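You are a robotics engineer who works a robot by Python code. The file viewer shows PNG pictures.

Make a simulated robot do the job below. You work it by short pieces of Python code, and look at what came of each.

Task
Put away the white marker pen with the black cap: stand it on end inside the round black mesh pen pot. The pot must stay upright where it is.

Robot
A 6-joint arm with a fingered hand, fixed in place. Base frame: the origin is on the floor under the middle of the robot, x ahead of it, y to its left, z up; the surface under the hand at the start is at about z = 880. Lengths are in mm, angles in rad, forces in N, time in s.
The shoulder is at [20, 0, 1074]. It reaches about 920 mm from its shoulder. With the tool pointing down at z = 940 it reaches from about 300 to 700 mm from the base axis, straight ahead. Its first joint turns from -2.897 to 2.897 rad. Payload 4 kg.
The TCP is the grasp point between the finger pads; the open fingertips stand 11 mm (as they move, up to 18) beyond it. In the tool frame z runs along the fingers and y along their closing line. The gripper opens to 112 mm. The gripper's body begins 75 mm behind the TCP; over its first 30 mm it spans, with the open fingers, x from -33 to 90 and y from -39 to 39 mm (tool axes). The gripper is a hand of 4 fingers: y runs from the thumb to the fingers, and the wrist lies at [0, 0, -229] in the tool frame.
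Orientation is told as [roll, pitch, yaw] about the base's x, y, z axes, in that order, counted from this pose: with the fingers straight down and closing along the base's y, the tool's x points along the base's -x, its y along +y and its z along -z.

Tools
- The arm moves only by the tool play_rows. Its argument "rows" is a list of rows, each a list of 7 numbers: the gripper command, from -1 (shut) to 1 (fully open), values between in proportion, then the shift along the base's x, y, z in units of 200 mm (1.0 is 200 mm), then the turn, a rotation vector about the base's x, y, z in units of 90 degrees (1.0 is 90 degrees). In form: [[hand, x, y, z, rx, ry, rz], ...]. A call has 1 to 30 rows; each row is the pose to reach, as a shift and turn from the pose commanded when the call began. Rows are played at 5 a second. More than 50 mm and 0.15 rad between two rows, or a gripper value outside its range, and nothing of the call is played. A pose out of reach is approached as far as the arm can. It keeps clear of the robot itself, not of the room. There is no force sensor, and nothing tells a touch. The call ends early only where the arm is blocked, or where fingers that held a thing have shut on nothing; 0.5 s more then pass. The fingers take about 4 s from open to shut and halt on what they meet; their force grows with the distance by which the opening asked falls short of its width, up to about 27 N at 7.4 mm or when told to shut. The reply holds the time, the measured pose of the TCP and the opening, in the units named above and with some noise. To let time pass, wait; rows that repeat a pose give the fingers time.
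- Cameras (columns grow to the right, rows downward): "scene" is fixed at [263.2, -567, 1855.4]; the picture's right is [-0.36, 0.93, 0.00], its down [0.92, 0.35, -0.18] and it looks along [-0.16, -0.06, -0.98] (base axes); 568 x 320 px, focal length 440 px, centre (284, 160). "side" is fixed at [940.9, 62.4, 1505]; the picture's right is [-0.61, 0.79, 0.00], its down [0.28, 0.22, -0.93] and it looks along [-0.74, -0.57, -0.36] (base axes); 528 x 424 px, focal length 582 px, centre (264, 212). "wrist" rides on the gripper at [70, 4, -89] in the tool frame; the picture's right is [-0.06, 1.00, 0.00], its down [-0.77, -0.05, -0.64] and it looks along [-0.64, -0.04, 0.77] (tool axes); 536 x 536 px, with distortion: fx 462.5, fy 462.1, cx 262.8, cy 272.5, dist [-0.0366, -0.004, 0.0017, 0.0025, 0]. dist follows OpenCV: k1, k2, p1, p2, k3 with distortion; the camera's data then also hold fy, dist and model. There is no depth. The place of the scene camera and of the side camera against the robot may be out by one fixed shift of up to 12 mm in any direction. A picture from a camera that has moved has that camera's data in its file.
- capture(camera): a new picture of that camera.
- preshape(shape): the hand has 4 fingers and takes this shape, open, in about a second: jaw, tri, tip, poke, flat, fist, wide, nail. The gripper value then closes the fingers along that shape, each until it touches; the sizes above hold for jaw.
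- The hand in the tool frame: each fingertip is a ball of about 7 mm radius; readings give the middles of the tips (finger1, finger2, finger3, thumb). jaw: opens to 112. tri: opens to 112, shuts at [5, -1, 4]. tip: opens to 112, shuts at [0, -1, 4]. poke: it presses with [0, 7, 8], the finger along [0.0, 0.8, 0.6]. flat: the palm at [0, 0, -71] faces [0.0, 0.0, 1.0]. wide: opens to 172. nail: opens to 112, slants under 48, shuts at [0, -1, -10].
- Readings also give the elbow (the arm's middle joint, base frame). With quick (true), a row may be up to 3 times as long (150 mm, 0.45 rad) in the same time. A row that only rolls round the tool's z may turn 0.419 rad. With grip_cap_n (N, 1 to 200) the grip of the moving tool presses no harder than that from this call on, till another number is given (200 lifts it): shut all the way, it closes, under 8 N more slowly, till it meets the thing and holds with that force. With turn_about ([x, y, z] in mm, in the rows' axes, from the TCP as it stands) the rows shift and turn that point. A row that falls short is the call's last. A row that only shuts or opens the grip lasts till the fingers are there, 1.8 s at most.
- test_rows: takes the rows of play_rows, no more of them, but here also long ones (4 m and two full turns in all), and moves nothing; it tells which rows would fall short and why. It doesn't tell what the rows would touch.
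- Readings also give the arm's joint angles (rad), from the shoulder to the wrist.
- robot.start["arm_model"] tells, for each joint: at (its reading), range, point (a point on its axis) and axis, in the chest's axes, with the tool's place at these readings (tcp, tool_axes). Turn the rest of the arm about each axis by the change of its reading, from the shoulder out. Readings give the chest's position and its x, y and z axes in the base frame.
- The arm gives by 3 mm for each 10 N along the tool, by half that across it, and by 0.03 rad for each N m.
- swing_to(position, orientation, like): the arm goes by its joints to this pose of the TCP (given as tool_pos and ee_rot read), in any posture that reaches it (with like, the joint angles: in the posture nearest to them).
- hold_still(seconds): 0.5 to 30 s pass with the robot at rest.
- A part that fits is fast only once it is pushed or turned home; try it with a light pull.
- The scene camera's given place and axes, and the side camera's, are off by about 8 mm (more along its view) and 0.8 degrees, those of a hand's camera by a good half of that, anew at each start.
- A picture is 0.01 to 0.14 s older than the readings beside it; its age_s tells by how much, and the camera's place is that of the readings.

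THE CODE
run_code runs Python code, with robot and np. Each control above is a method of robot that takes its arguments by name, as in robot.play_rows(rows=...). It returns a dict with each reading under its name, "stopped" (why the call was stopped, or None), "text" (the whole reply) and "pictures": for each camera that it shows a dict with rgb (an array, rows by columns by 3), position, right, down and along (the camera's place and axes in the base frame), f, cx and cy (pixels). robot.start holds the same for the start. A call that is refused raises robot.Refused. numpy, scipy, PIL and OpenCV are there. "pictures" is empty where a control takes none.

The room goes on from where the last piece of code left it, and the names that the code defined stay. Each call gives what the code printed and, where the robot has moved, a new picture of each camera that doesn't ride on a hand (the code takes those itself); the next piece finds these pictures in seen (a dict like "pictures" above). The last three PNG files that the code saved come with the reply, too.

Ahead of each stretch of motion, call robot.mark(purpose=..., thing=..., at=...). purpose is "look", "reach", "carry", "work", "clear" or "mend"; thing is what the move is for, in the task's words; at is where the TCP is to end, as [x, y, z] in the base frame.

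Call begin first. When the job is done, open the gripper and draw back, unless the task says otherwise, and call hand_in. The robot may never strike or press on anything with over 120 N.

Request:
begin()

```text
The code runs in /workdir/runs/start0.
clock: 0.0
tool_pos: [51.0, -470.4, 1218.9]
ee_rot: [0.001, 0.0, 0.001]
gripper_width: 112.2
shape: jaw
fingertips: [[19.3, 61.6, 5.4], [0.7, 62.3, 4.7], [-19.4, 61.1, 4.9], [0.1, -64.0, 2.2]]
joint angles: [1.641, 0.436, 0.0, 1.134, -0.955, 1.571, -2.255]
elbow: [10.0, -196.8, 1410.0]
chest position: [0.4, -0.2, 1074.5]
chest axes: [[1.0, 0.0, 0.0], [0.0, 1.0, 0.0], [0.0, 0.0, 1.0]]
at 0 s; pictures: scene, side
```

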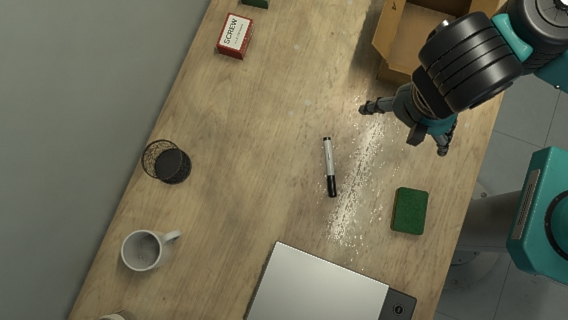

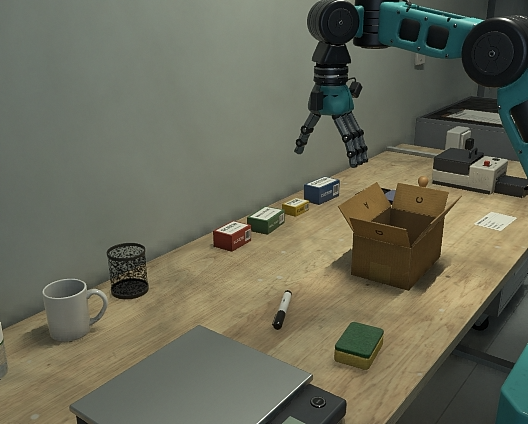

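```python
import numpy as np, cv2
from PIL import Image
S=robot.start
print({k:(v if k not in('pictures',) else list(v)) for k,v in S.items() if k!='text'})
for k,p in S['pictures'].items():
    print(k,{a:b for a,b in p.items() if a!='rgb'})
def up(p,name,box=None,s=3):
    im=Image.fromarray(np.asarray(p['rgb']).astype(np.uint8))
    if box: im=im.crop(box)
    im.resize((im.width*s,im.height*s),Image.BICUBIC).save(name)
up(S['pictures']['scene'],'a.png',s=3)
up(S['pictures']['side'],'b.png',s=3)
w=robot.capture(camera='wrist')
print({a:b for a,b in w['pictures']['wrist'].items() if a!='rgb'})
up(w['pictures']['wrist'],'c.png',s=2)
```

```text
{'stopped': None, 'clock': 0.0, 'tool_pos': [51.0, -470.4, 1218.9], 'ee_rot': [0.001, 0.0, 0.001], 'gripper_width': 112.2, 'shape': 'jaw', 'fingertips': [[19.3, 61.6, 5.4], [0.7, 62.3, 4.7], [-19.4, 61.1, 4.9], [0.1, -64.0, 2.2]], 'joint angles': [1.641, 0.436, 0.0, 1.134, -0.955, 1.571, -2.255], 'elbow': [10.0, -196.8, 1410.0], 'chest position': [0.4, -0.2, 1074.5], 'chest axes': [[1.0, 0.0, 0.0], [0.0, 1.0, 0.0], [0.0, 0.0, 1.0]], 'pictures': ['scene', 'wrist', 'side'], 'arm_model': {'at': [1.63974, 0.43633, 0.0, 1.13464, -0.95487, 1.57062, -2.25549], 'range': [[-2.86234, 2.86234], [-1.46608, 2.05949], [0.0, 0.0], [0.03491, 2.56563], [-1.46608, 1.46608], [-2.00713, 2.00713], [-3.00197, 3.00197]], 'point': [[20.0, 0.0, -164.7], [20.0, 0.0, 0.0], [16.6, -49.1, 105.6], [6.4, -197.5, 336.3], [-9.1, -420.9, 373.5], [51.1, -470.0, 373.5], [51.1, -470.0, 303.5]], 'axis': [[0.0, 0.0, -1.0], [0.9976, -0.0689, 0.0], [0.0, 0.0, 0.0], [0.9976, -0.0689, 0.0], [0.0, 0.0002, -1.0], [0.6325, 0.7745, 0.0002], [0.0001, 0.0001, -1.0]], 'slides': [False, False, False, False, False, False, False], 'tcp': [51.1, -469.9, 144.8], 'tool_axes': [[-1.0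, 0.0001, -0.0001], [0.0001, 1.0, 0.0001], [0.0001, 0.0001, -1.0]]}}
scene {'position': array([ 263.2, -567. , 1855.4]), 'right': array([-0.3598,  0.933 ,  0.    ]), 'down': array([ 0.9185,  0.3542, -0.1757]), 'along': array([-0.164 , -0.0632, -0.9844]), 'f': 439.6, 'cx': 284.0, 'cy': 160.0, 'age_s': 0.033}
wrist {'position': array([ -19.8, -467. , 1308.5]), 'right': array([6.270e-02, 9.981e-01, 7.000e-04]), 'down': array([ 0.7649, -0.0485,  0.6423]), 'along': array([ 0.641 , -0.0397, -0.7665]), 'f': 462.5, 'cx': 262.8, 'cy': 272.5, 'fy': 462.1, 'dist': array([-0.0366, -0.004 ,  0.0017,  0.0025,  0.    ]), 'model': 'radial', 'age_s': 0.037}
side {'position': array([ 940.9,   62.4, 1505. ]), 'right': array([-0.6075,  0.7943,  0.    ]), 'down': array([ 0.2835,  0.2169, -0.9341]), 'along': array([-0.742 , -0.5675, -0.357 ]), 'f': 582.5, 'cx': 264.0, 'cy': 212.0, 'age_s': 0.051}
{'position': array([ -19.8, -467. , 1308.5]), 'right': array([6.270e-02, 9.981e-01, 7.000e-04]), 'down': array([ 0.7649, -0.0485,  0.6423]), 'along': array([ 0.641 , -0.0397, -0.7665]), 'f': 462.5, 'cx': 262.8, 'cy': 272.5, 'fy': 462.1, 'dist': array([-0.0366, -0.004 ,  0.0017,  0.0025,  0.    ]), 'model': 'radial', 'age_s': 0.037}
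at 0 s; pictures: a.png, b.png, c.png
```

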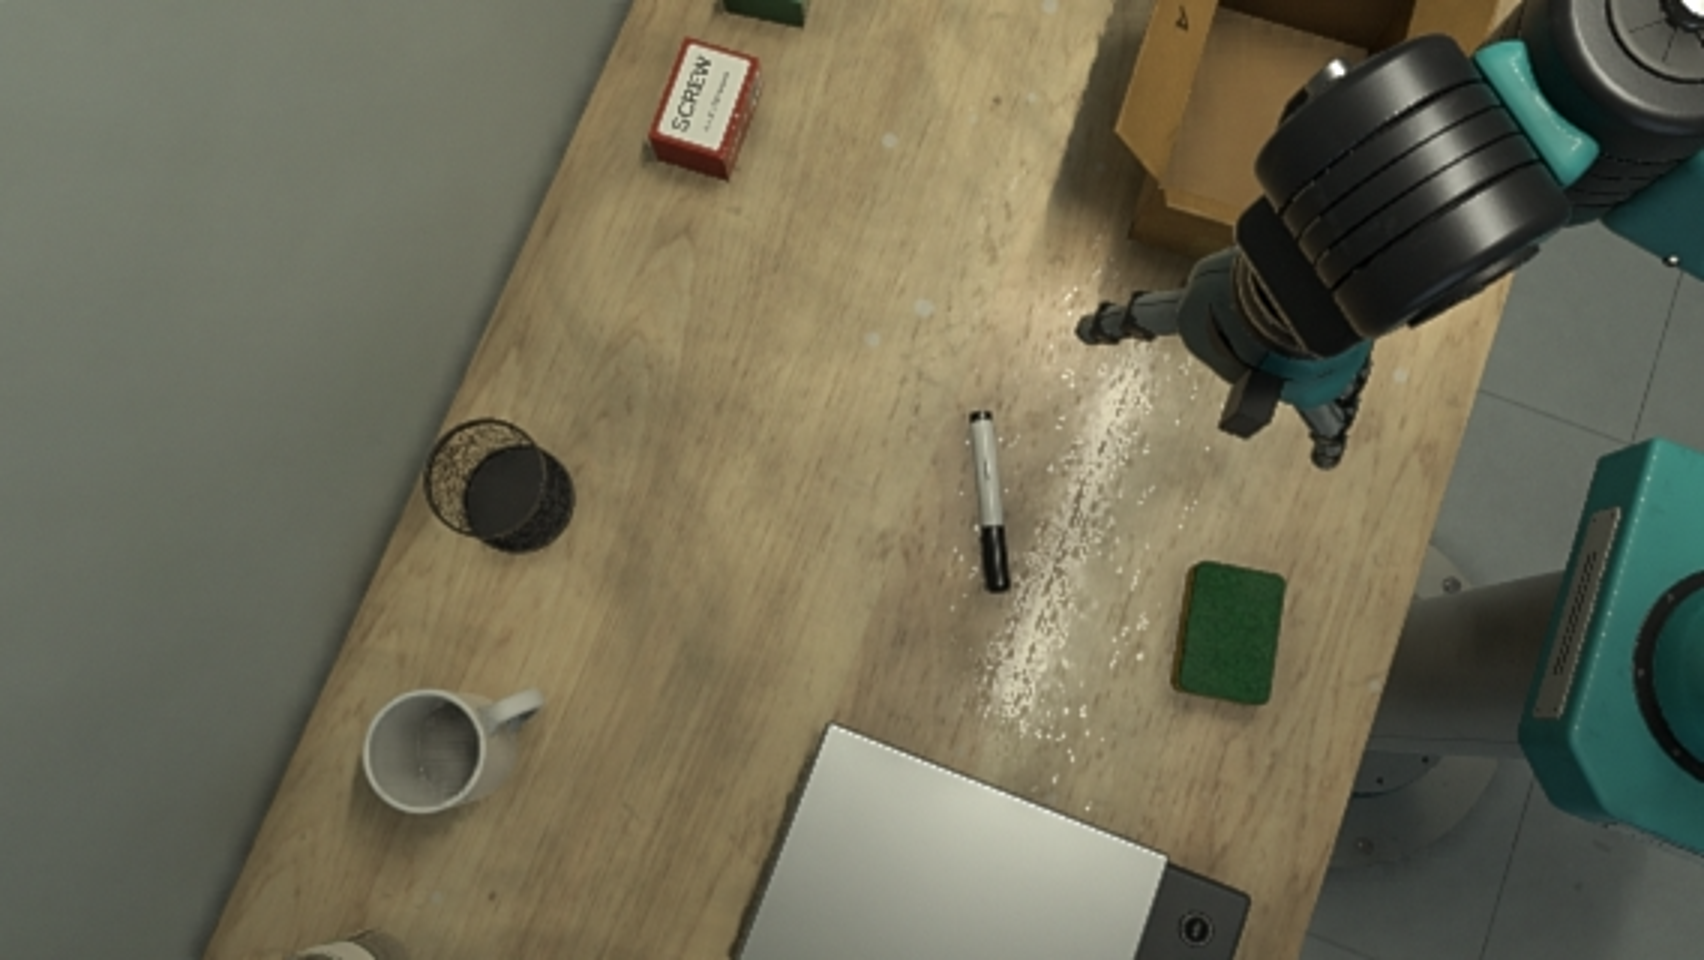

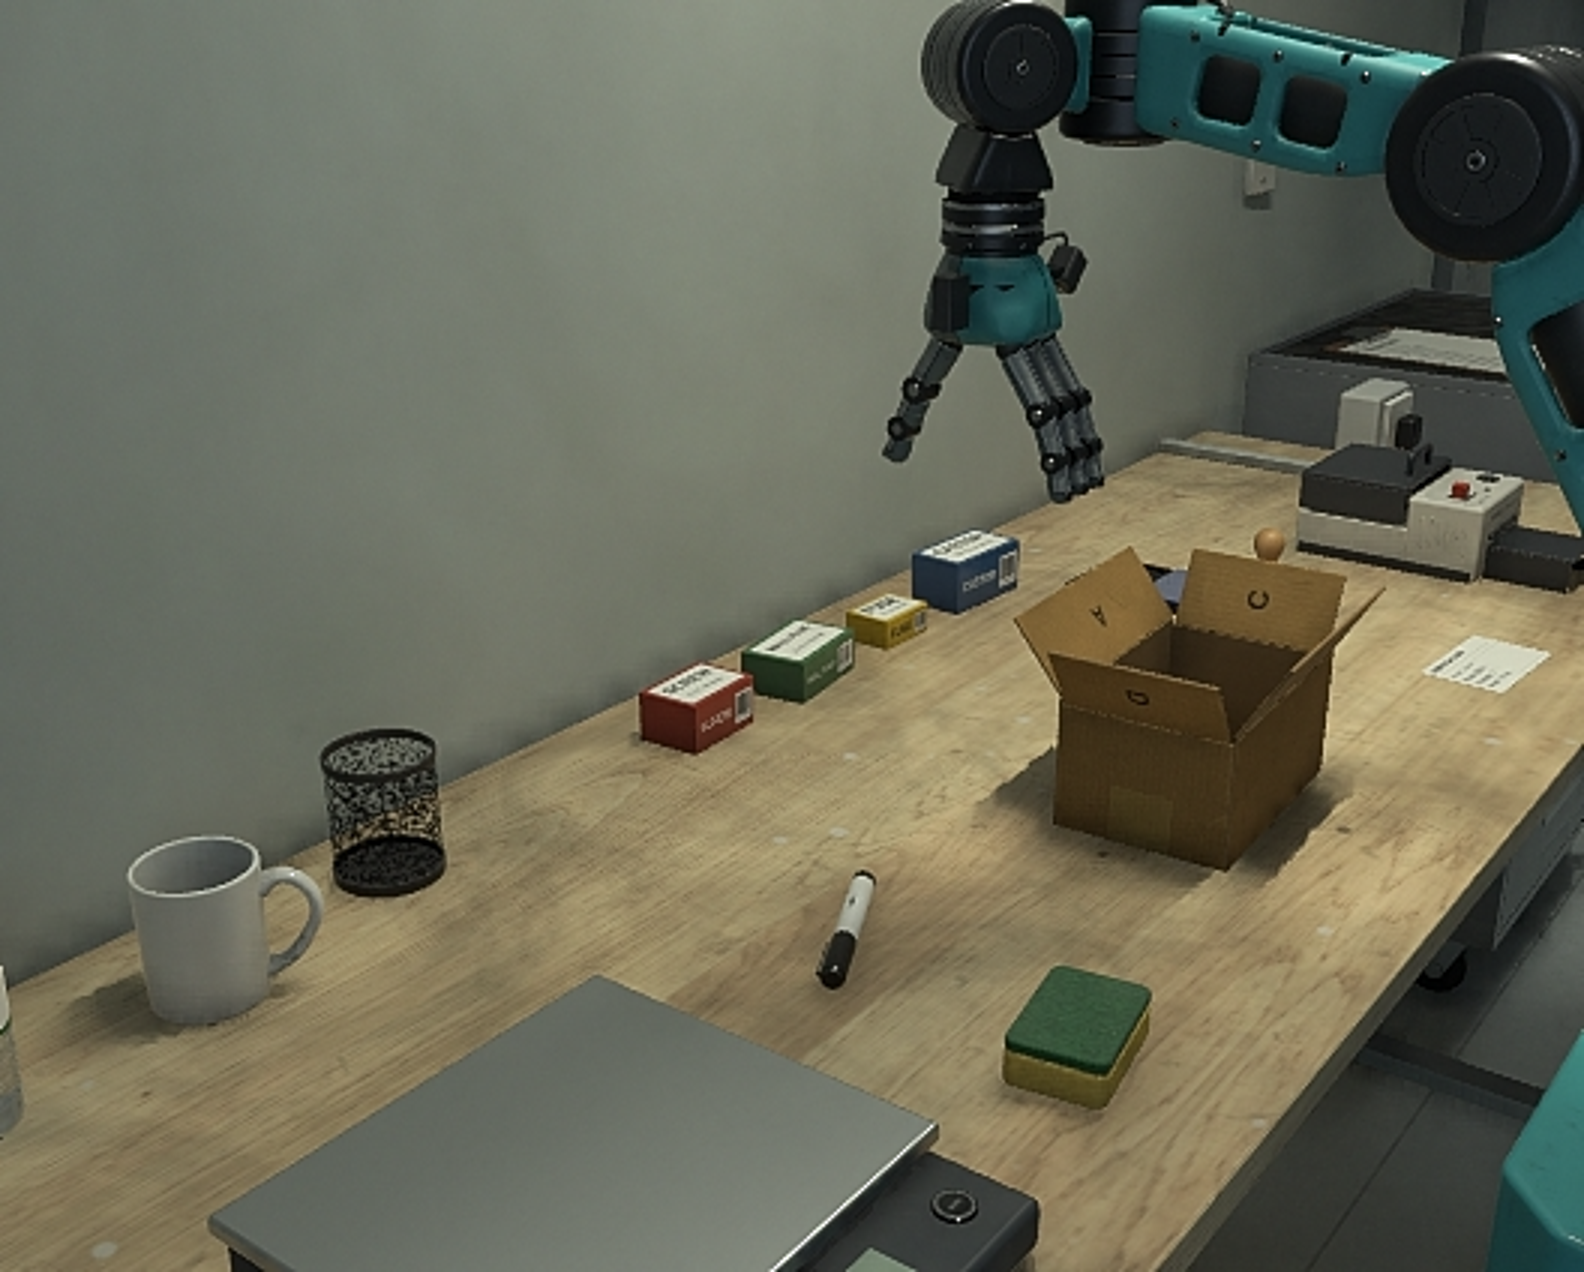

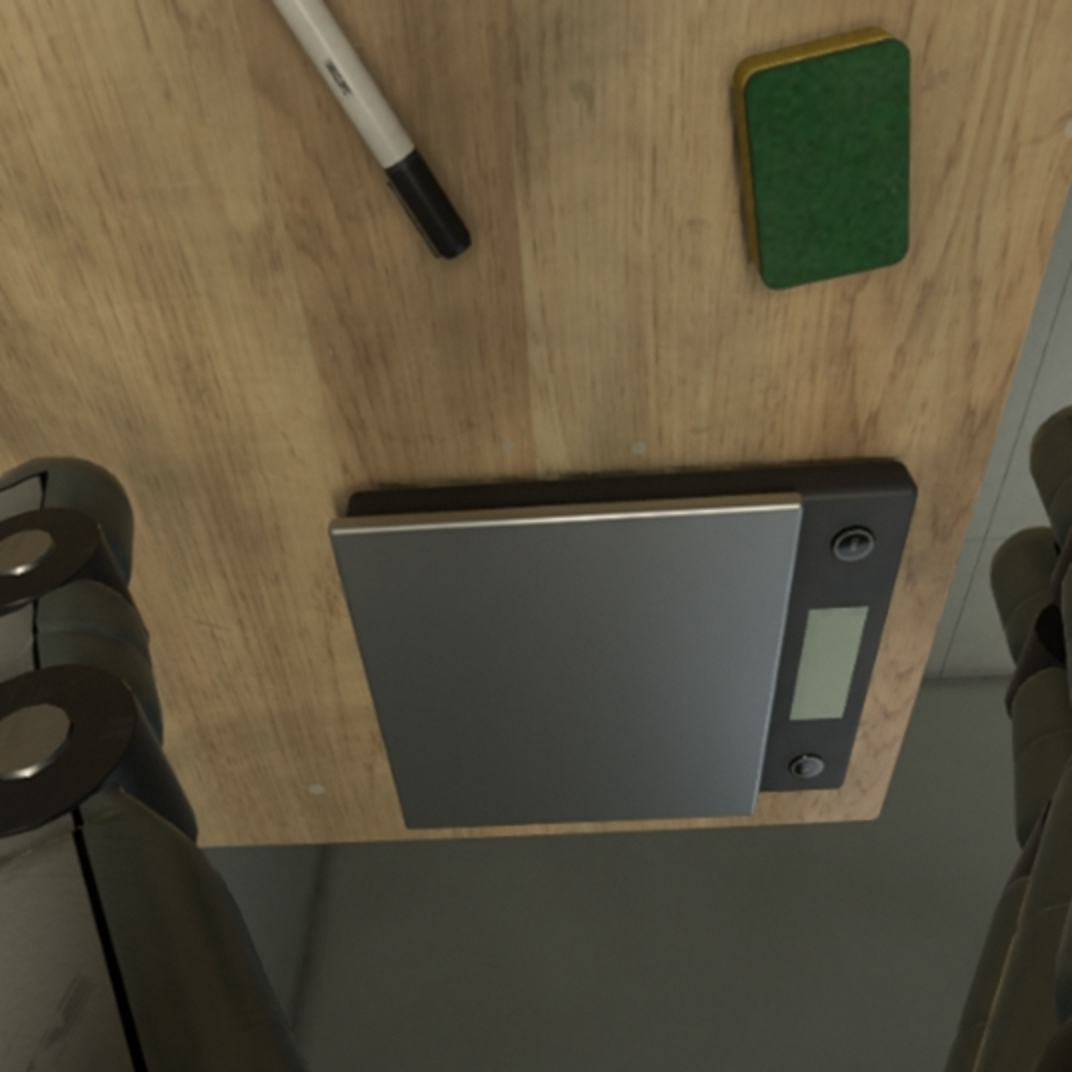

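```python
P0=dict(S['pictures'])
def ray(p,u,v):
    if 'dist' in p:
        K=np.array([[p['f'],0,p['cx']],[0,p['fy'],p['cy']],[0,0,1]])
        x,y=cv2.undistortPoints(np.array([[[u,v]]],float),K,np.array(p['dist'])).ravel()
    else:
        x,y=(u-p['cx'])/p['f'],(v-p['cy'])/p['f']
    d=np.array(p['along'])+x*np.array(p['right'])+y*np.array(p['down'])
    return np.array(p['position'],float),d/np.linalg.norm(d)
def onz(p,u,v,z):
    o,d=ray(p,u,v); return o+d*(z-o[2])/d[2]
def tri(rs):
    A=np.zeros((3,3));b=np.zeros(3)
    for o,d in rs:
        M=np.eye(3)-np.outer(d,d);A+=M;b+=M@o
    x=np.linalg.solve(A,b)
    return x,[np.linalg.norm(np.cross(x-o,d)) for o,d in rs]
def proj(p,X):
    X=np.atleast_2d(X)-np.array(p['position'])
    c=np.stack([X@p['right'],X@p['down'],X@p['along']],1)
    if 'dist' in p:
        K=np.array([[p['f'],0,p['cx']],[0,p['fy'],p['cy']],[0,0,1]])
        return cv2.projectPoints(c,np.zeros(3),np.zeros(3),K,np.array(p['dist']))[0].reshape(-1,2)
    return np.stack([p['cx']+p['f']*c[:,0]/c[:,2],p['cy']+p['f']*c[:,1]/c[:,2]],1)
def avg(cam,n=6):
    ps=[robot.capture(camera=cam)['pictures'][cam] for _ in range(n)]
    p=dict(ps[-1]); p['rgb']=np.mean([np.asarray(q['rgb'],float) for q in ps],0)
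    for k in('position','right','down','along'): p[k]=np.mean([q[k] for q in ps],0)
    return p
P0={c:avg(c) for c in('scene','side','wrist')}
def mosaic(items,name,s=8):
    ims=[]
    for p,box in items:
        im=Image.fromarray(np.asarray(p['rgb']).astype(np.uint8)).crop(box)
        ims.append(im.resize((im.width*s,im.height*s),Image.BICUBIC))
    W=sum(i.width for i in ims);H=max(i.height for i in ims)
    o=Image.new('RGB',(W,H));x=0
    for i in ims:o.paste(i,(x,0));x+=i.width
    o.save(name)
mosaic([(P0['scene'],(130,125,210,205)),(P0['side'],(90,230,170,310))],'a.png',10)
mosaic([(P0['scene'],(290,125,370,205)),(P0['side'],(240,270,320,350))],'b.png',10)
mosaic([(P0['scene'],(350,80,470,170)),(P0['side'],(280,90,380,180))],'c.png',8)
```

```text
at 0 s; pictures: a.png, b.png, c.png
```

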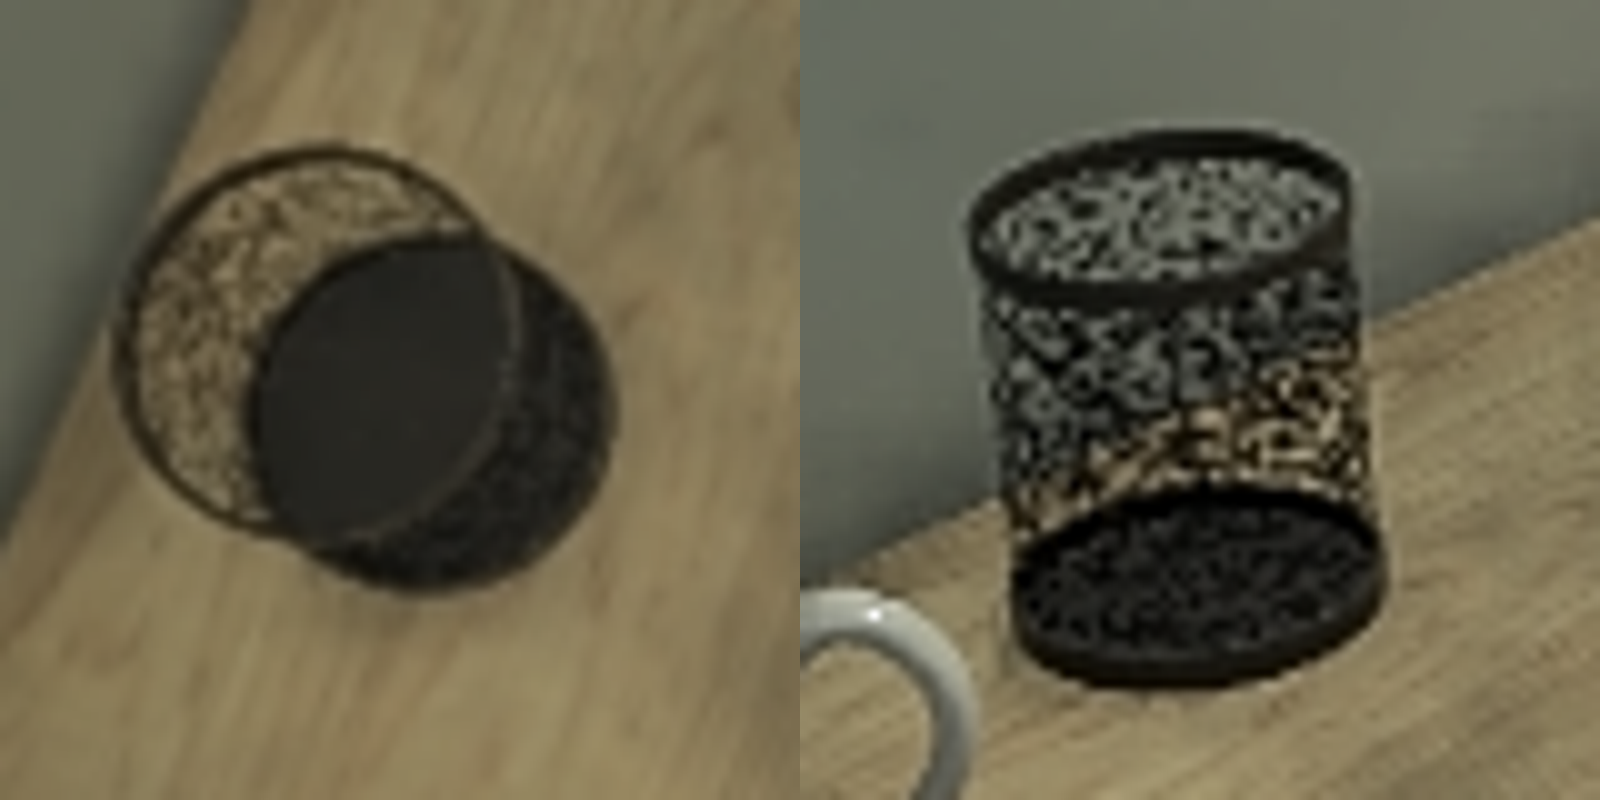

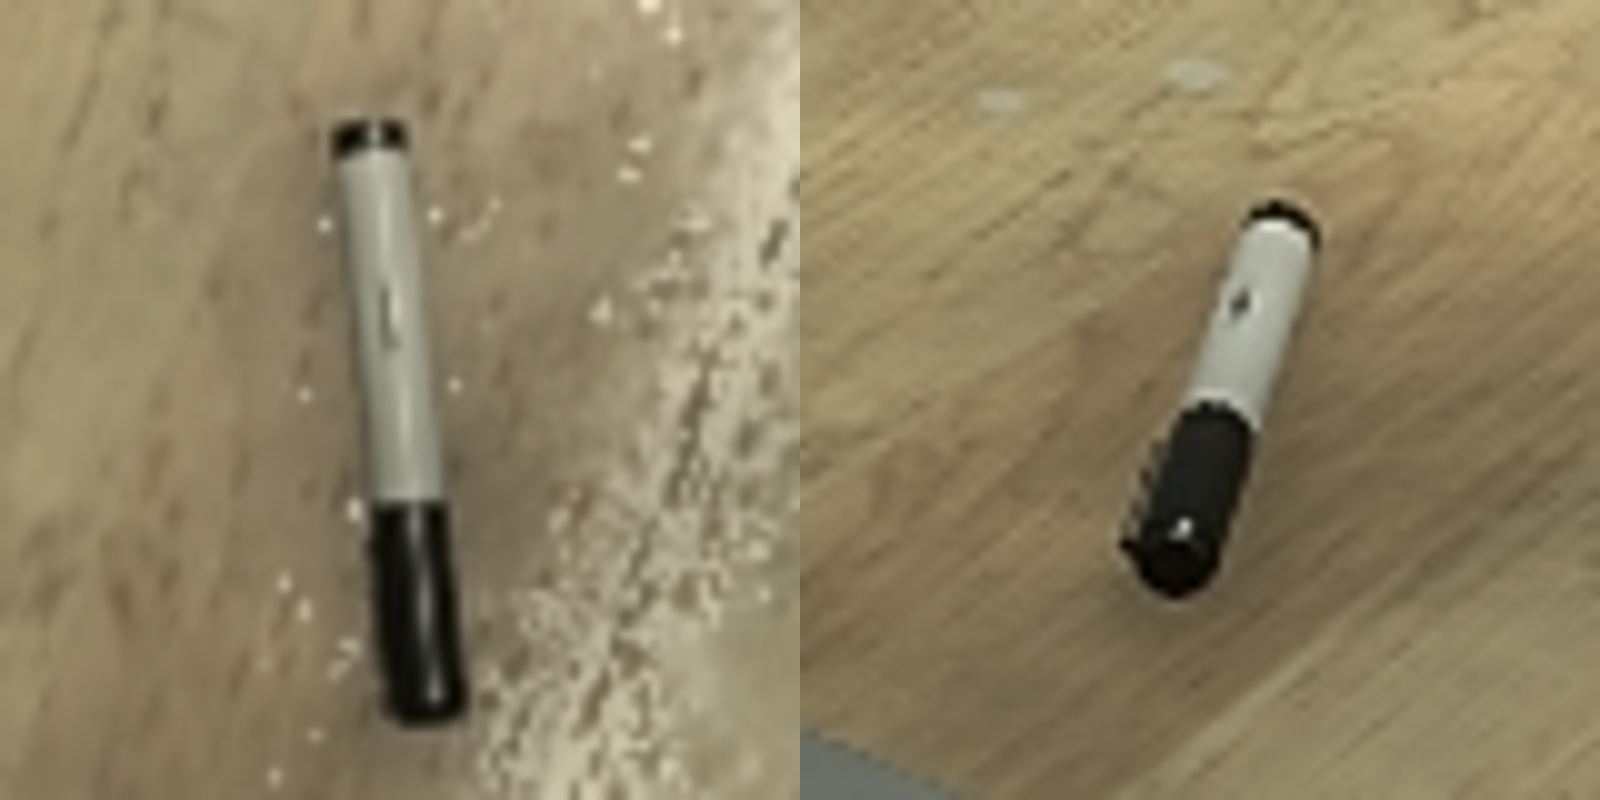

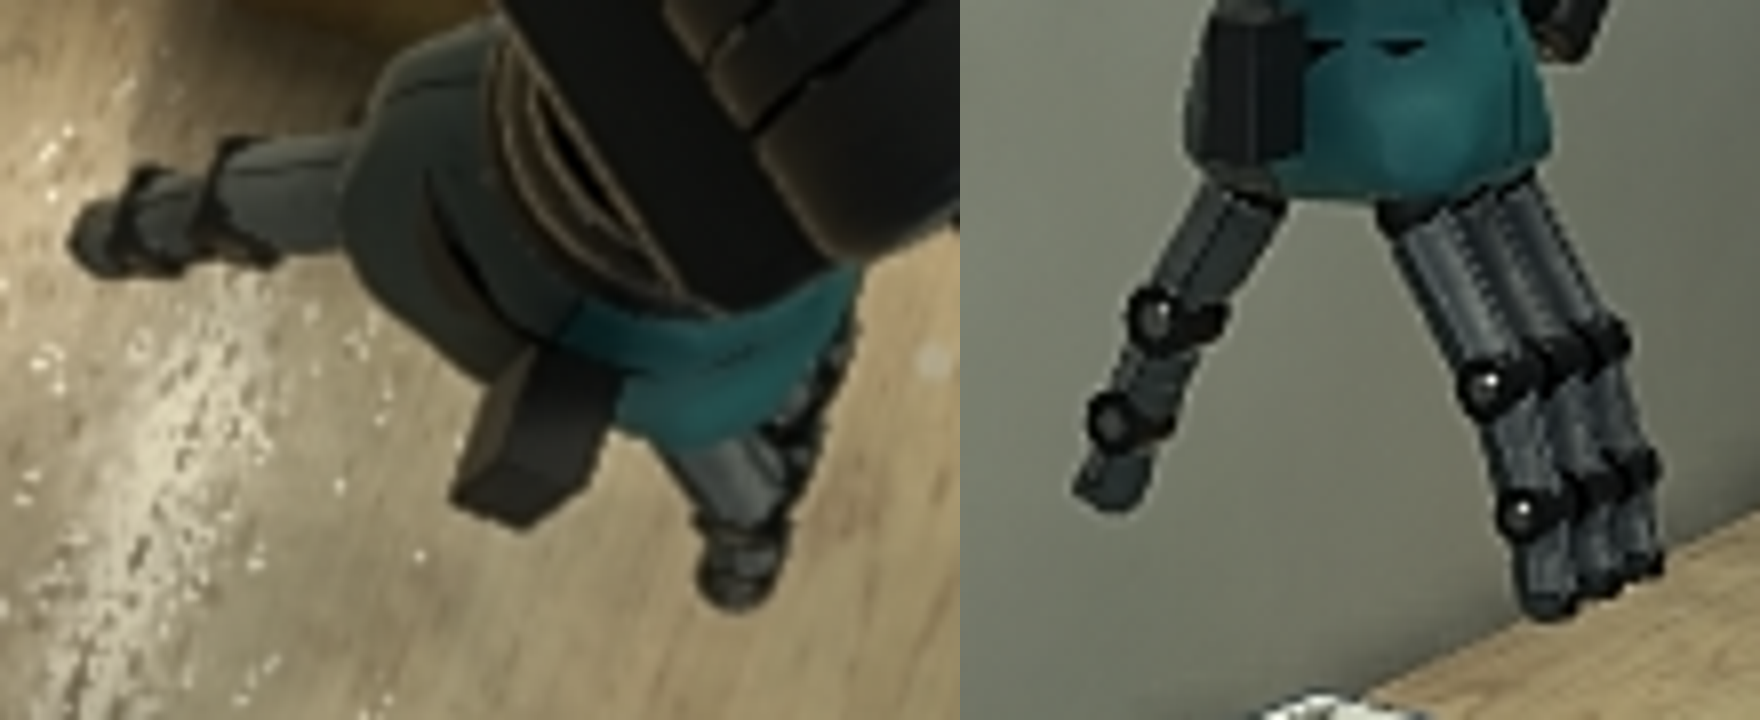

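```python
sc,sd,wr=P0['scene'],P0['side'],P0['wrist']
pts={
'rim':((130+32.0,125+34.5),(90+36.0,230+21.0),None),
'base':((130+43.2,125+41.5),(90+39.9,230+59.5),None),
'tail':((290+37.0,125+12.0),(240+48.4,270+23.5),None),
'capend':((290+42.8,125+72.4),(240+37.5,270+56.2),(454/2,249/2)),
'captop_edge':((290+41.0,125+50.2),(240+42.0,270+40.2),(401/2,160/2)),
'thumb':((350+105/8,80+240/8),(280+(1112-960)/8,90+483/8),None),
'f3':((350+738/8,80+572/8),(280+(1545-960)/8,90+590/8),None),
'scalec1':((833/3,724/3),(597/3,976/3),(331/2,528/2)),
'scalec2':((1167/3,857/3),(936/3,1124/3),(801/2,504/2)),
'button':((1195/3,929/3),(954/3,1204/3),(853/2,544/2)),
'spot1':((924/3,308/3),(240+39.6,270+7.4),None),
'spot2':((873/3,340/3),(240+20.0,270+10.1),None),
'spot3':((1400/3,376/3),(1325/3,931/3),(1070/2,128/2)),
}
for k,(a,b,c) in pts.items():
    rs=[ray(sc,*a),ray(sd,*b)]
    x,e=tri(rs); print(k,x.round(1),np.round(e,1),end=' ')
    if c:
        x3,e=tri(rs+[ray(wr,*c)]);print('| 3:',x3.round(1),np.round(e,1),'wrist on z',onz(wr,*c,x[2]).round(1),end='')
    print()
print('thumb true',np.array([51,-470.4-64,1218.9-3]),'f3',np.array([51+19.3,-470.4+62,1218.9-4.5]))
```

```text
rim [ 210.7 -859.9  978.7] [7.7 7.7] 
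base [ 209.7 -860.5  885. ] [7.4 7.4] 
tail [  24.8 -563.1  895.4] [7.3 7.3] 
capend [ 146.7 -504.2  896.7] [6.3 6.3] | 3: [ 145.7 -506.6  895.7] [7.9 5.1 3.7] wrist on z [ 145.  -510.2  896.7]
captop_edge [ 103.5 -524.9  904.5] [6.2 6.2] | 3: [ 102.3 -526.2  903.4] [6.8 5.9 1.8] wrist on z [ 101.2 -527.6  904.5]
thumb [  48.8 -529.4 1222.8] [6.1 6.1] 
f3 [  67.6 -402.1 1224.4] [7.1 7.1] 
scalec1 [ 278.9 -582.8  933.6] [8. 8.] | 3: [ 277.6 -585.   932.2] [9.  7.4 2.7] wrist on z [ 275.7 -587.1  933.6]
scalec2 [ 278.5 -340.3  935.7] [6.5 6.5] | 3: [ 277.2 -341.8  933.2] [7.6 5.9 2.5] wrist on z [ 273.6 -345.1  935.7]
button [ 316.2 -304.9  925.5] [6.3 6.3] | 3: [ 314.9 -306.3  922.8] [7.5 5.7 2.6] wrist on z [ 310.9 -310.   925.5]
spot1 [ -37.3 -631.4  887.2] [7.4 7.4] 
spot2 [ 5.000e-01 -6.588e+02  8.870e+02] [7.6 7.6] 
spot3 [-115.7 -278.3  891.4] [6.6 6.6] | 3: [   4.1 -285.1  994.2] [81.9 54.3 71.6] wrist on z [ 107.9 -238.9  891.4]
thumb true [  51.  -534.4 1215.9] f3 [  70.3 -408.4 1214.4]
at 0 s; pictures: none, as the robot has not moved
```

```python
from scipy.spatial.transform import Rotation as Rot, Slerp
from scipy.optimize import least_squares
pts['spot3']=(pts['spot3'][0],pts['spot3'][1],None)
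pts['spot4']=((889/3,141/3),(848/3,757/3),None)
pts['spot5']=((1049/3,6/3),(1023/3,721/3),None)
pts['flapA']=((1116/3,131/3),(1015/3,619/3),None)
pts['flapD']=((1166/3,205/3),(1052/3,655/3),None)
pts['boxfoot']=((1130/3,236/3),(1056/3,822/3),None)
pts['mugrim']=((424/3,751/3),(194/3,866/3),None)
names=list(pts)
def adj(p,d):
    q=dict(p);R=Rot.from_rotvec(d[3:6]).as_matrix()
    q['position']=np.array(p['position'])+d[:3]
    for k in('right','down','along'):q[k]=R@p[k]
    return q
X0=np.array([tri([ray(sc,*pts[k][0]),ray(sd,*pts[k][1])])[0] for k in names])
known={'thumb':np.array([51,-534.2,1216.3]),'f3':np.array([70.3,-408.4,1214.2])}
def res(v):
    cams=[adj(sc,v[:6]),adj(sd,v[6:12]),adj(wr,v[12:18])]
    X=v[18:].reshape(-1,3);r=[]
    for i,k in enumerate(names):
        for c,o in zip(cams,pts[k]):
            if o: r+=list((proj(c,X[i])[0]-o)/(0.6 if c is not cams[2] else 1.2))
        if k in known: r+=list((X[i]-known[k])/1.5)
        if k.startswith('spot') or k=='boxfoot': r.append((X[i,2]-880)/2)
    r+=list((X[0,:2]-X[1,:2])/1)
    r+=list(v[:3]/8)+list(v[3:6]/0.009)+list(v[6:9]/8)+list(v[9:12]/0.009)+list(v[12:15]/3)+list(v[15:18]/0.005)
    return np.array(r)
sol=least_squares(res,np.r_[np.zeros(18),X0.ravel()],x_scale='jac')
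v=sol.x;print(sol.cost,v[:18].reshape(3,6).round(4))
XB=dict(zip(names,v[18:].reshape(-1,3)))
for k in names:print(k,XB[k].round(1))
dsc,dsd=v[:6],v[6:12]
sc2,sd2=adj(sc,dsc),adj(sd,dsd)
print('wall',onz(sc2,632/3,0,880),onz(sc2,205/3,955/3,880))
print('rim dia',np.linalg.norm(onz(sc2,141.2,159.5,XB['rim'][2])-onz(sc2,182.5,159.5,XB['rim'][2])))
d=XB['capend']-XB['tail'];print(np.linalg.norm(d),np.degrees(np.arctan2(d[1],d[0])))
```

```text
10.769924772635434 [[ 5.3438e+00 -7.1948e+00 -3.4938e+00 -5.2000e-03 -3.5000e-03  3.1000e-03]
 [-5.8130e-01  1.3784e+00 -5.2774e+00 -3.7000e-03 -2.5000e-03 -4.0000e-04]
 [ 2.7462e+00 -1.3524e+00 -1.4582e+00 -1.1000e-03 -1.5000e-03 -2.1000e-03]]
rim [ 214.5 -867.4  974.8]
base [ 214.4 -867.6  881.6]
tail [  27.8 -570.6  887.5]
capend [ 150.4 -511.9  889.5]
captop_edge [ 106.6 -531.4  896.8]
thumb [  51.  -535.  1215.7]
f3 [  69.5 -407.  1215.5]
scalec1 [ 282.7 -590.4  927.7]
scalec2 [ 282.3 -346.1  928.3]
button [ 320.1 -310.6  918.2]
spot1 [ -34.3 -639.2  879.7]
spot2 [   3.7 -666.7  879.8]
spot3 [-114.1 -284.5  880.3]
spot4 [-151.3 -713.5  879.6]
spot5 [-304.9 -634.8  879.4]
flapA [-141.8 -554.  1041.2]
flapD [-109.8 -505.4 1033.1]
boxfoot [-145.4 -511.8  881.2]
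mugrim [ 394.3 -831.1  973.2]
wall [-189.7997739  -947.96425674  880.        ] [ 592.62320418 -944.28697073  880.        ]
rim dia 83.99140994063511
135.9400987284403 25.62048476440304
at 0 s; pictures: none, as the robot has not moved
```

```python
AM=S['arm_model']
def fk(q):
    R=np.eye(3);t=np.zeros(3);P=[]
    for i in range(7):
        a=np.array(AM['axis'][i]);p=np.array(AM['point'][i])
        P.append(R@p+t+[0,0,1074])
        if np.linalg.norm(a)<.5: continue
        Ri=Rot.from_rotvec(a/np.linalg.norm(a)*(q[i]-AM['at'][i])).as_matrix()
        t=t+R@(p-Ri@p);R=R@Ri
    return R@np.array(AM['tcp'])+t+[0,0,1074],R@np.array(AM['tool_axes']).T,np.array(P)
idx=[0,1,3,4,5,6]
def ik(p,R,q0):
    rg=np.array(AM['range'])[idx]
    def full(x):
        q=np.zeros(7);q[idx]=x;return q
    def f(x):
        a,B,_=fk(full(x));return np.r_[a-p,200*Rot.from_matrix(B@R.T).as_rotvec()]
    s=least_squares(f,np.clip(np.array(q0)[idx],rg[:,0]+1e-4,rg[:,1]-1e-4),bounds=(rg[:,0],rg[:,1]))
    return full(s.x),np.linalg.norm(s.fun)
R0=np.diag([-1.,1,-1])
cmd={'p':np.array([51.1,-470.0,1218.9]),'R':R0.copy(),'g':1.0}
def Rdown(yaw): return Rot.from_euler('z',yaw,degrees=True).as_matrix()@R0
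def Rlevel(az,th):
    a,t=np.radians([az,th]);o=np.array([np.cos(a),np.sin(a),0]);u=np.array([0,0,1.])
    z=o*np.cos(t)-u*np.sin(t);x=o*np.sin(t)+u*np.cos(t)
    return np.stack([x,np.cross(z,x),z],1)
def torows(path):
    return [[float(g),*map(float,(p-cmd['p'])/200),*map(float,Rot.from_matrix(R@cmd['R'].T).as_rotvec()/(np.pi/2))] for p,R,g in path]
az=np.degrees(np.arctan2(-867.5,214.5-20));print(az)
out=Rlevel(az,0)[:,2];pot=np.array([214.5,-867.5,0])
keys=[(np.array([52,-559,960.]),Rdown(25.6),0),(np.array([52,-559,893.]),Rdown(25.6),0),(np.array([60,-575,1000.]),Rdown(25.6),0),
(pot+[0,0,1110],Rlevel(az,0),0),(pot+[0,0,1110],Rlevel(az,8),0),(pot+[0,0,1050],Rlevel(az,10),0),(pot+out*8+[0,0,995],Rlevel(az,17),0)]
q=np.array(AM['at'])
for p,R,g in keys:
    q,e=ik(p,R,q);print(p.round(),q.round(2),round(e,2),fk(q)[2][[3,4,5]].round().tolist())
print(robot.test_rows(rows=torows(keys))['text'])
```

```text
-77.36284317551434
[  52. -559.  960.] [ 1.64  1.18  0.    0.54 -1.47  1.58 -2.19] 35.67 [[-7.0, -372.0, 1188.0], [-23.0, -598.0, 1194.0], [53.0, -612.0, 1193.0]]
[  52. -559.  893.] [ 1.64  1.35  0.    0.4  -1.47  1.59 -2.19] 44.26 [[-6.0, -386.0, 1124.0], [-22.0, -613.0, 1123.0], [55.0, -626.0, 1122.0]]
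[  60. -575. 1000.] [ 1.63  1.11  0.    0.53 -1.47  1.58 -2.18] 18.74 [[-2.0, -364.0, 1212.0], [-16.0, -590.0, 1233.0], [61.0, -603.0, 1232.0]]
[ 214. -868. 1110.] [ 1.58  1.2   0.    0.03 -0.98  0.92 -3.  ] 308.13 [[16.0, -376.0, 1179.0], [14.0, -575.0, 1288.0], [78.0, -617.0, 1302.0]]
[ 214. -868. 1110.] [ 1.57  1.19  0.    0.03 -1.03  0.98 -3.  ] 292.76 [[18.0, -375.0, 1183.0], [18.0, -573.0, 1294.0], [84.0, -611.0, 1307.0]]
[ 214. -868. 1050.] [ 1.57  1.26  0.    0.03 -1.02  0.99 -3.  ] 298.2 [[21.0, -381.0, 1158.0], [22.0, -586.0, 1256.0], [88.0, -625.0, 1267.0]]
[ 216. -875.  995.] [ 1.56  1.32  0.    0.03 -1.    1.   -3.  ] 298.5 [[25.0, -386.0, 1132.0], [28.0, -597.0, 1216.0], [94.0, -637.0, 1225.0]]
would fall short: row 1, 2, 3, 4, 5, 6, 7 (row 1: joint 4 at its end (1 is at the shoulder); short by 236.0 mm and 0.384 rad; another posture of the arm reaches the last pose)
fingertips at the last pose, as now bent (base frame): [[158.0, -899.0, 1012.0], [157.0, -893.0, 994.0], [156.0, -888.0, 976.0], [279.0, -864.0, 994.0]]
at 0 s; pictures: scene, side
```

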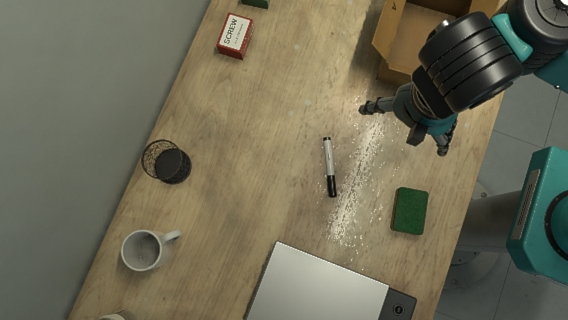

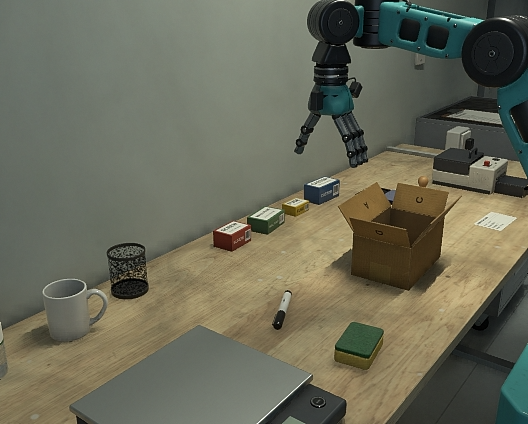

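```python
rng=np.random.default_rng(0)
def allik(p,R,n=25):
    rg=np.array(AM['range']);o=[]
    for i in range(n):
        q0=rng.uniform(rg[:,0],rg[:,1]);q0[0]=1.5
        q,e=ik(p,R,q0)
        if e<0.5 and not any(np.abs(q-a).max()<.05 for a in o):o.append(q)
    return o
for p,R,g in keys:
    print(p.round())
    for q in allik(p,R): print('   ',q.round(2),fk(q)[2][[3,4,5]].round().tolist())
```

```text
[  52. -559.  960.]
    [1.51 0.75 0.   1.44 0.   0.95 2.75] [[37.0, -292.0, 1333.0], [48.0, -496.0, 1234.0], [52.0, -559.0, 1189.0]]
[  52. -559.  893.]
    [1.51 0.85 0.   1.48 0.   0.81 2.75] [[38.0, -316.0, 1303.0], [49.0, -503.0, 1175.0], [52.0, -559.0, 1122.0]]
[  60. -575. 1000.]
    [ 1.5   0.75  0.    1.3  -0.    1.1   2.76] [[40.0, -291.0, 1334.0], [55.0, -506.0, 1264.0], [60.0, -575.0, 1229.0]]
[ 214. -868. 1110.]
    [ 1.35  1.15  0.    0.84  0.   -0.42  1.57] [[101.0, -361.0, 1199.0], [149.0, -575.0, 1142.0], [165.0, -644.0, 1110.0]]
[ 214. -868. 1110.]
    [ 1.35  1.12  0.    0.79  0.   -0.21  1.57] [[100.0, -357.0, 1209.0], [149.0, -575.0, 1168.0], [165.0, -646.0, 1142.0]]
[ 214. -868. 1050.]
    [ 1.35  1.19  0.    0.82  0.   -0.26  1.57] [[102.0, -366.0, 1183.0], [150.0, -579.0, 1122.0], [165.0, -648.0, 1090.0]]
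[ 216. -875.  995.]
    [ 1.35  1.31  0.    0.65  0.   -0.09  1.57] [[104.0, -375.0, 1140.0], [153.0, -592.0, 1091.0], [168.0, -662.0, 1062.0]]
at 0 s; pictures: none, as the robot has not moved
```

```python
ax=np.array([np.cos(np.radians(25.6)),np.sin(np.radians(25.6)),0])
G=XB['capend']-27*ax
Rg=Rdown(25.6-180)
pre=np.array([G[0],G[1],945.])
qs=np.array(AM['at']);qp=allik(pre,Rg);print(qp);qp=qp[0]
def gval(w): return 2*w/112-1
def ease(n,a=.25):
    t=(np.arange(n)+.5)/n;v=np.minimum(1,np.minimum(t,1-t)/a);return np.cumsum(v)/v.sum()
def steps(path):
    pp=[(cmd['p'],cmd['R'],0)]+path
    return max(np.linalg.norm(b[0]-a[0]) for a,b in zip(pp,pp[1:])),max(Rot.from_matrix(b[1]@a[1].T).magnitude() for a,b in zip(pp,pp[1:]))
path=[]
for s in ease(25,.2):
    p,R,J=fk(qs+(qp-qs)*s);R=Rot.from_matrix(R).as_matrix()
    path.append((p,R,gval(112+(40-112)*s)));print(p.round(),R[:,2].round(2),(p+R@[90,0,-89]).round())
print(steps(path))
print(robot.test_rows(rows=torows(path))['text'])
```

```text
[array([ 1.37106139e+00,  7.12307713e-01,  0.00000000e+00,  1.57472298e+00,
        1.34553487e-05,  8.54500480e-01, -2.47040380e-01])]
[  52. -470. 1218.] [ 0.  0. -1.] [ -38. -469. 1306.]
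[  55. -472. 1214.] [ 0.01  0.01 -1.  ] [ -36. -468. 1302.]
[  60. -475. 1208.] [ 0.03  0.01 -1.  ] [ -31. -465. 1294.]
[  67. -478. 1199.] [ 0.05  0.02 -1.  ] [ -25. -461. 1284.]
[  76. -483. 1188.] [ 0.07  0.03 -1.  ] [ -15. -455. 1271.]
[  85. -488. 1175.] [ 0.09  0.03 -1.  ] [  -3. -450. 1258.]
[  93. -493. 1162.] [ 0.11  0.04 -0.99] [  10. -445. 1244.]
[ 101. -498. 1149.] [ 0.12  0.04 -0.99] [  24. -440. 1231.]
[ 108. -502. 1135.] [ 0.14  0.05 -0.99] [  39. -436. 1219.]
[ 114. -506. 1122.] [ 0.15  0.05 -0.99] [  55. -434. 1206.]
[ 120. -510. 1108.] [ 0.15  0.05 -0.99] [  71. -432. 1194.]
[ 124. -514. 1094.] [ 0.16  0.05 -0.99] [  87. -431. 1182.]
[ 128. -517. 1079.] [ 0.16  0.05 -0.99] [ 103. -432. 1170.]
[ 132. -520. 1065.] [ 0.15  0.04 -0.99] [ 119. -434. 1157.]
[ 134. -522. 1051.] [ 0.15  0.04 -0.99] [ 134. -437. 1144.]
[ 136. -524. 1036.] [ 0.14  0.04 -0.99] [ 148. -441. 1131.]
[ 137. -525. 1021.] [ 0.13  0.03 -0.99] [ 161. -446. 1117.]
[ 136. -526. 1007.] [ 0.11  0.03 -0.99] [ 173. -452. 1103.]
[ 136. -526.  993.] [ 0.09  0.02 -1.  ] [ 184. -458. 1088.]
[ 134. -526.  979.] [ 0.07  0.01 -1.  ] [ 193. -465. 1073.]
[ 132. -525.  966.] [ 0.05  0.01 -1.  ] [ 199. -472. 1059.]
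[ 129. -525.  957.] [ 0.03  0.01 -1.  ] [ 203. -478. 1048.]
[ 128. -524.  950.] [ 0.01  0.   -1.  ] [ 206. -481. 1040.]
[ 126. -524.  946.] [ 0.  0. -1.] [ 207. -484. 1036.]
[ 126. -524.  945.] [ 0.  0. -1.] [ 207. -485. 1034.]
(np.float64(16.38249479476439), 0.13931686196112997)
every row is in reach
fingertips at the last pose, as now bent (base frame): [[170.0, -571.0, 940.0], [153.0, -579.0, 940.0], [136.0, -588.0, 940.0], [98.0, -466.0, 942.0]]
at 0 s; pictures: scene, side
```

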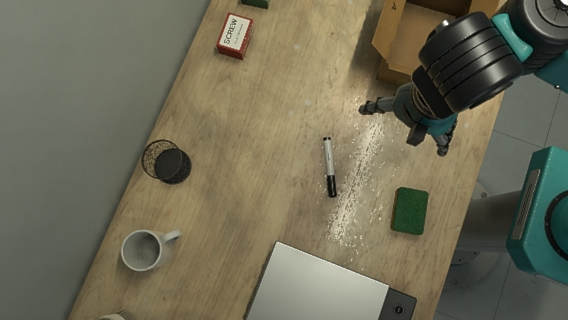

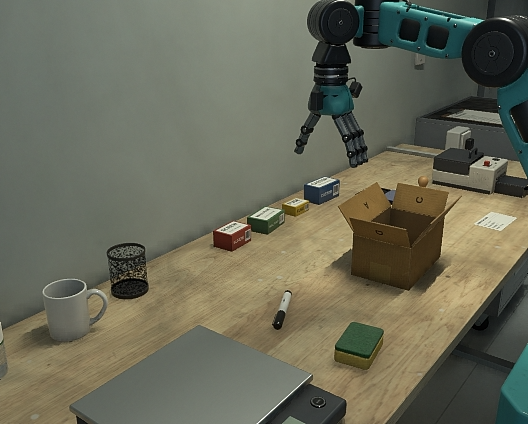

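```python
def play(path,**kw):
    r=robot.play_rows(rows=torows(path),**kw)
    cmd.update(p=path[-1][0].copy(),R=path[-1][1].copy(),g=path[-1][2])
    print(r['text']);return r
def Rof(r): return Rot.from_euler('xyz',r['ee_rot']).as_matrix()@R0
robot.mark(purpose='reach',thing='white marker pen with the black cap',at=[float(G[0]),float(G[1]),893.])
r1=play(path)
W1=avg('wrist');C1=avg('scene',3);D1=avg('side',3)
up(W1,'a.png',s=2)
mosaic([(C1,(280,120,400,240)),(D1,(220,230,340,350))],'b.png',6)
```

```text
clock: 5.5
tool_pos: [125.8, -523.8, 945.9]
ee_rot: [0.006, -0.002, -2.697]
gripper_width: 39.7
shape: jaw
fingertips: [[18.6, 27.1, 3.6], [-0.1, 27.1, 4.0], [-18.9, 26.7, 4.5], [0.3, -27.5, 2.8]]
joint angles: [1.372, 0.71, 0.0, 1.58, 0.002, 0.846, -0.246]
elbow: [78.2, -275.6, 1341.6]
joints allow a turn about the tool's z of: [3.142, -2.618]
chest position: [0.4, -0.2, 1074.5]
chest axes: [[1.0, 0.0, 0.0], [0.0, 1.0, 0.0], [0.0, 0.0, 1.0]]
at 5 s; pictures: scene, side, a.png, b.png
```

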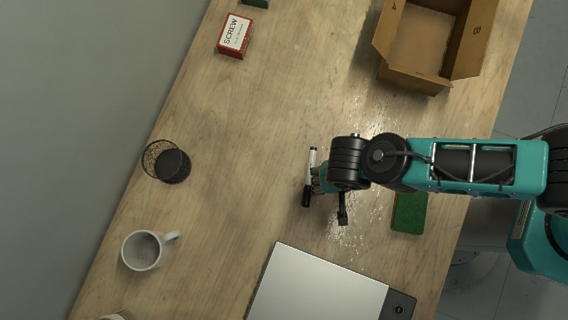

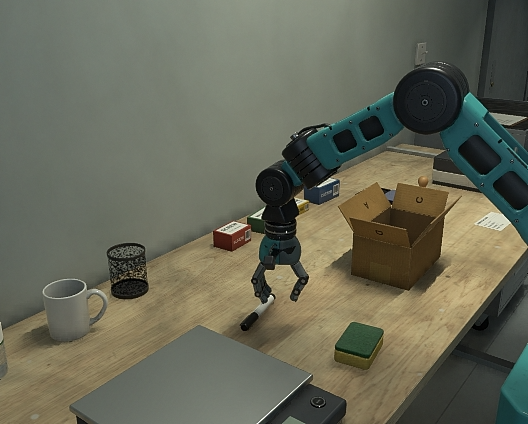

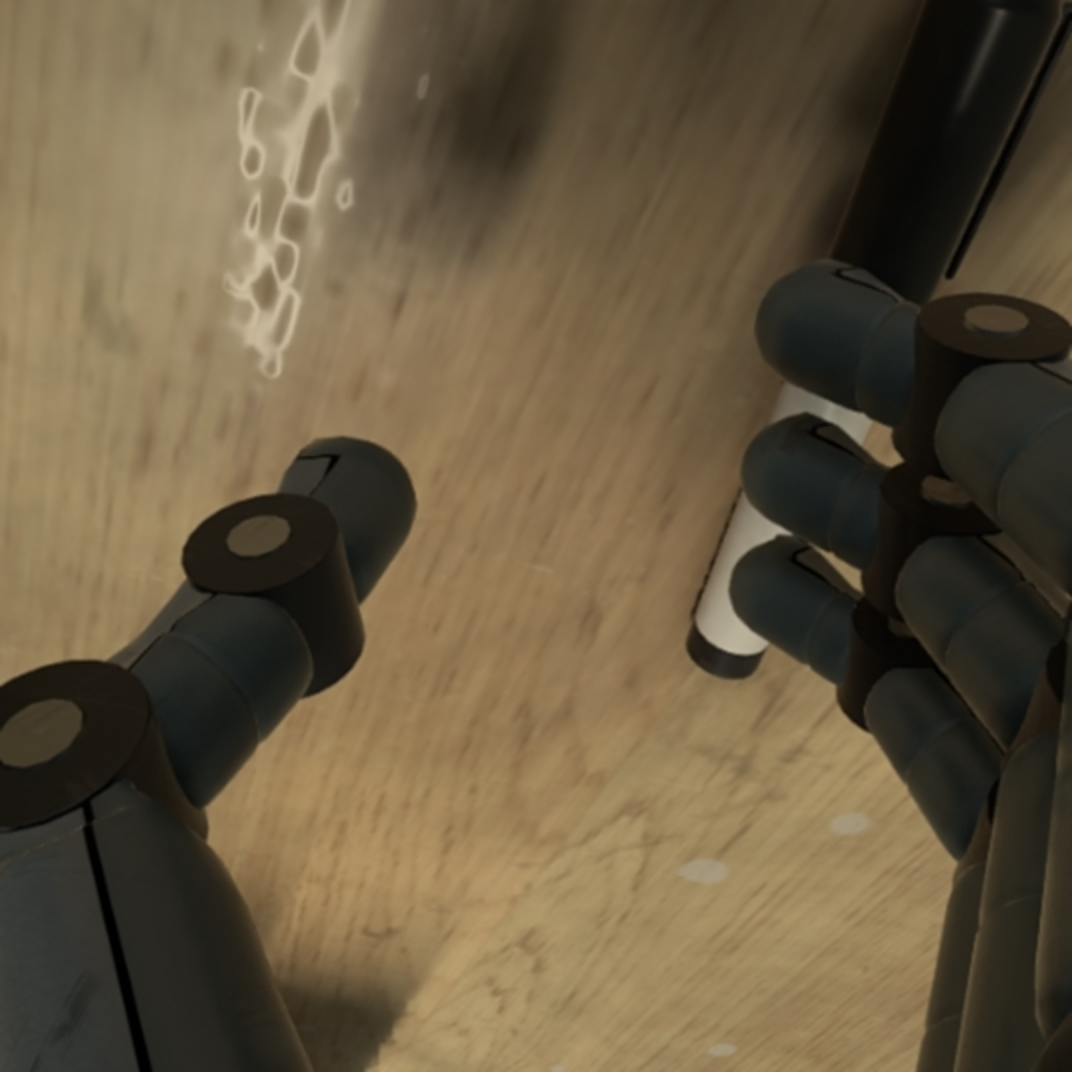

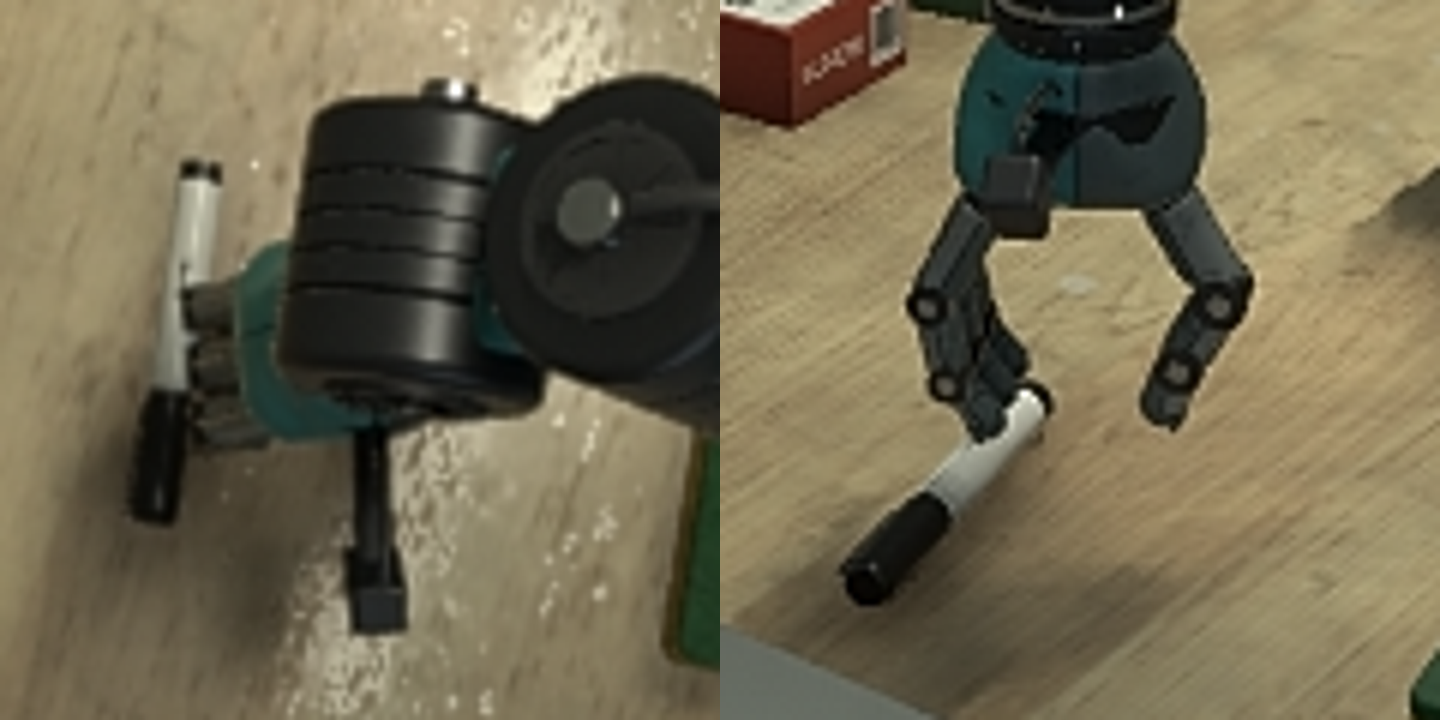

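```python
W1b=avg('wrist');C1b=avg('scene');D1b=avg('side')
print(robot.capture(camera='scene').get('clock'))
print('diff',np.abs(cv2.blur(W1b['rgb']-W1['rgb'],(5,5))).max(),np.abs(cv2.blur(C1b['rgb']-C1['rgb'],(3,3))).max())
mosaic([(C1b,(270,135,350,215)),(D1b,(225,265,305,345))],'b.png',10)
mosaic([(C1b,(130,125,210,205)),(D1b,(90,230,170,310))],'c.png',6)
im=np.clip((W1b['rgb']/255)**0.6*255,0,255)
up({'rgb':im},'a.png',box=(300,0,536,360),s=4)
print({a:b for a,b in W1b.items() if a!='rgb'})
```

```text
None
diff 2.313333333333334 1.3148148148148127
{'position': array([ 189.9, -497.7, 1033.8]), 'right': array([ 0.3721, -0.9282,  0.0045]), 'down': array([-0.711 , -0.2819,  0.6442]), 'along': array([-0.5967, -0.2429, -0.7648]), 'f': 462.5, 'cx': 262.8, 'cy': 272.5, 'fy': 462.1, 'dist': array([-0.0366, -0.004 ,  0.0017,  0.0025,  0.    ]), 'model': 'radial', 'age_s': 0.031}
at 5 s; pictures: b.png, c.png, a.png
```

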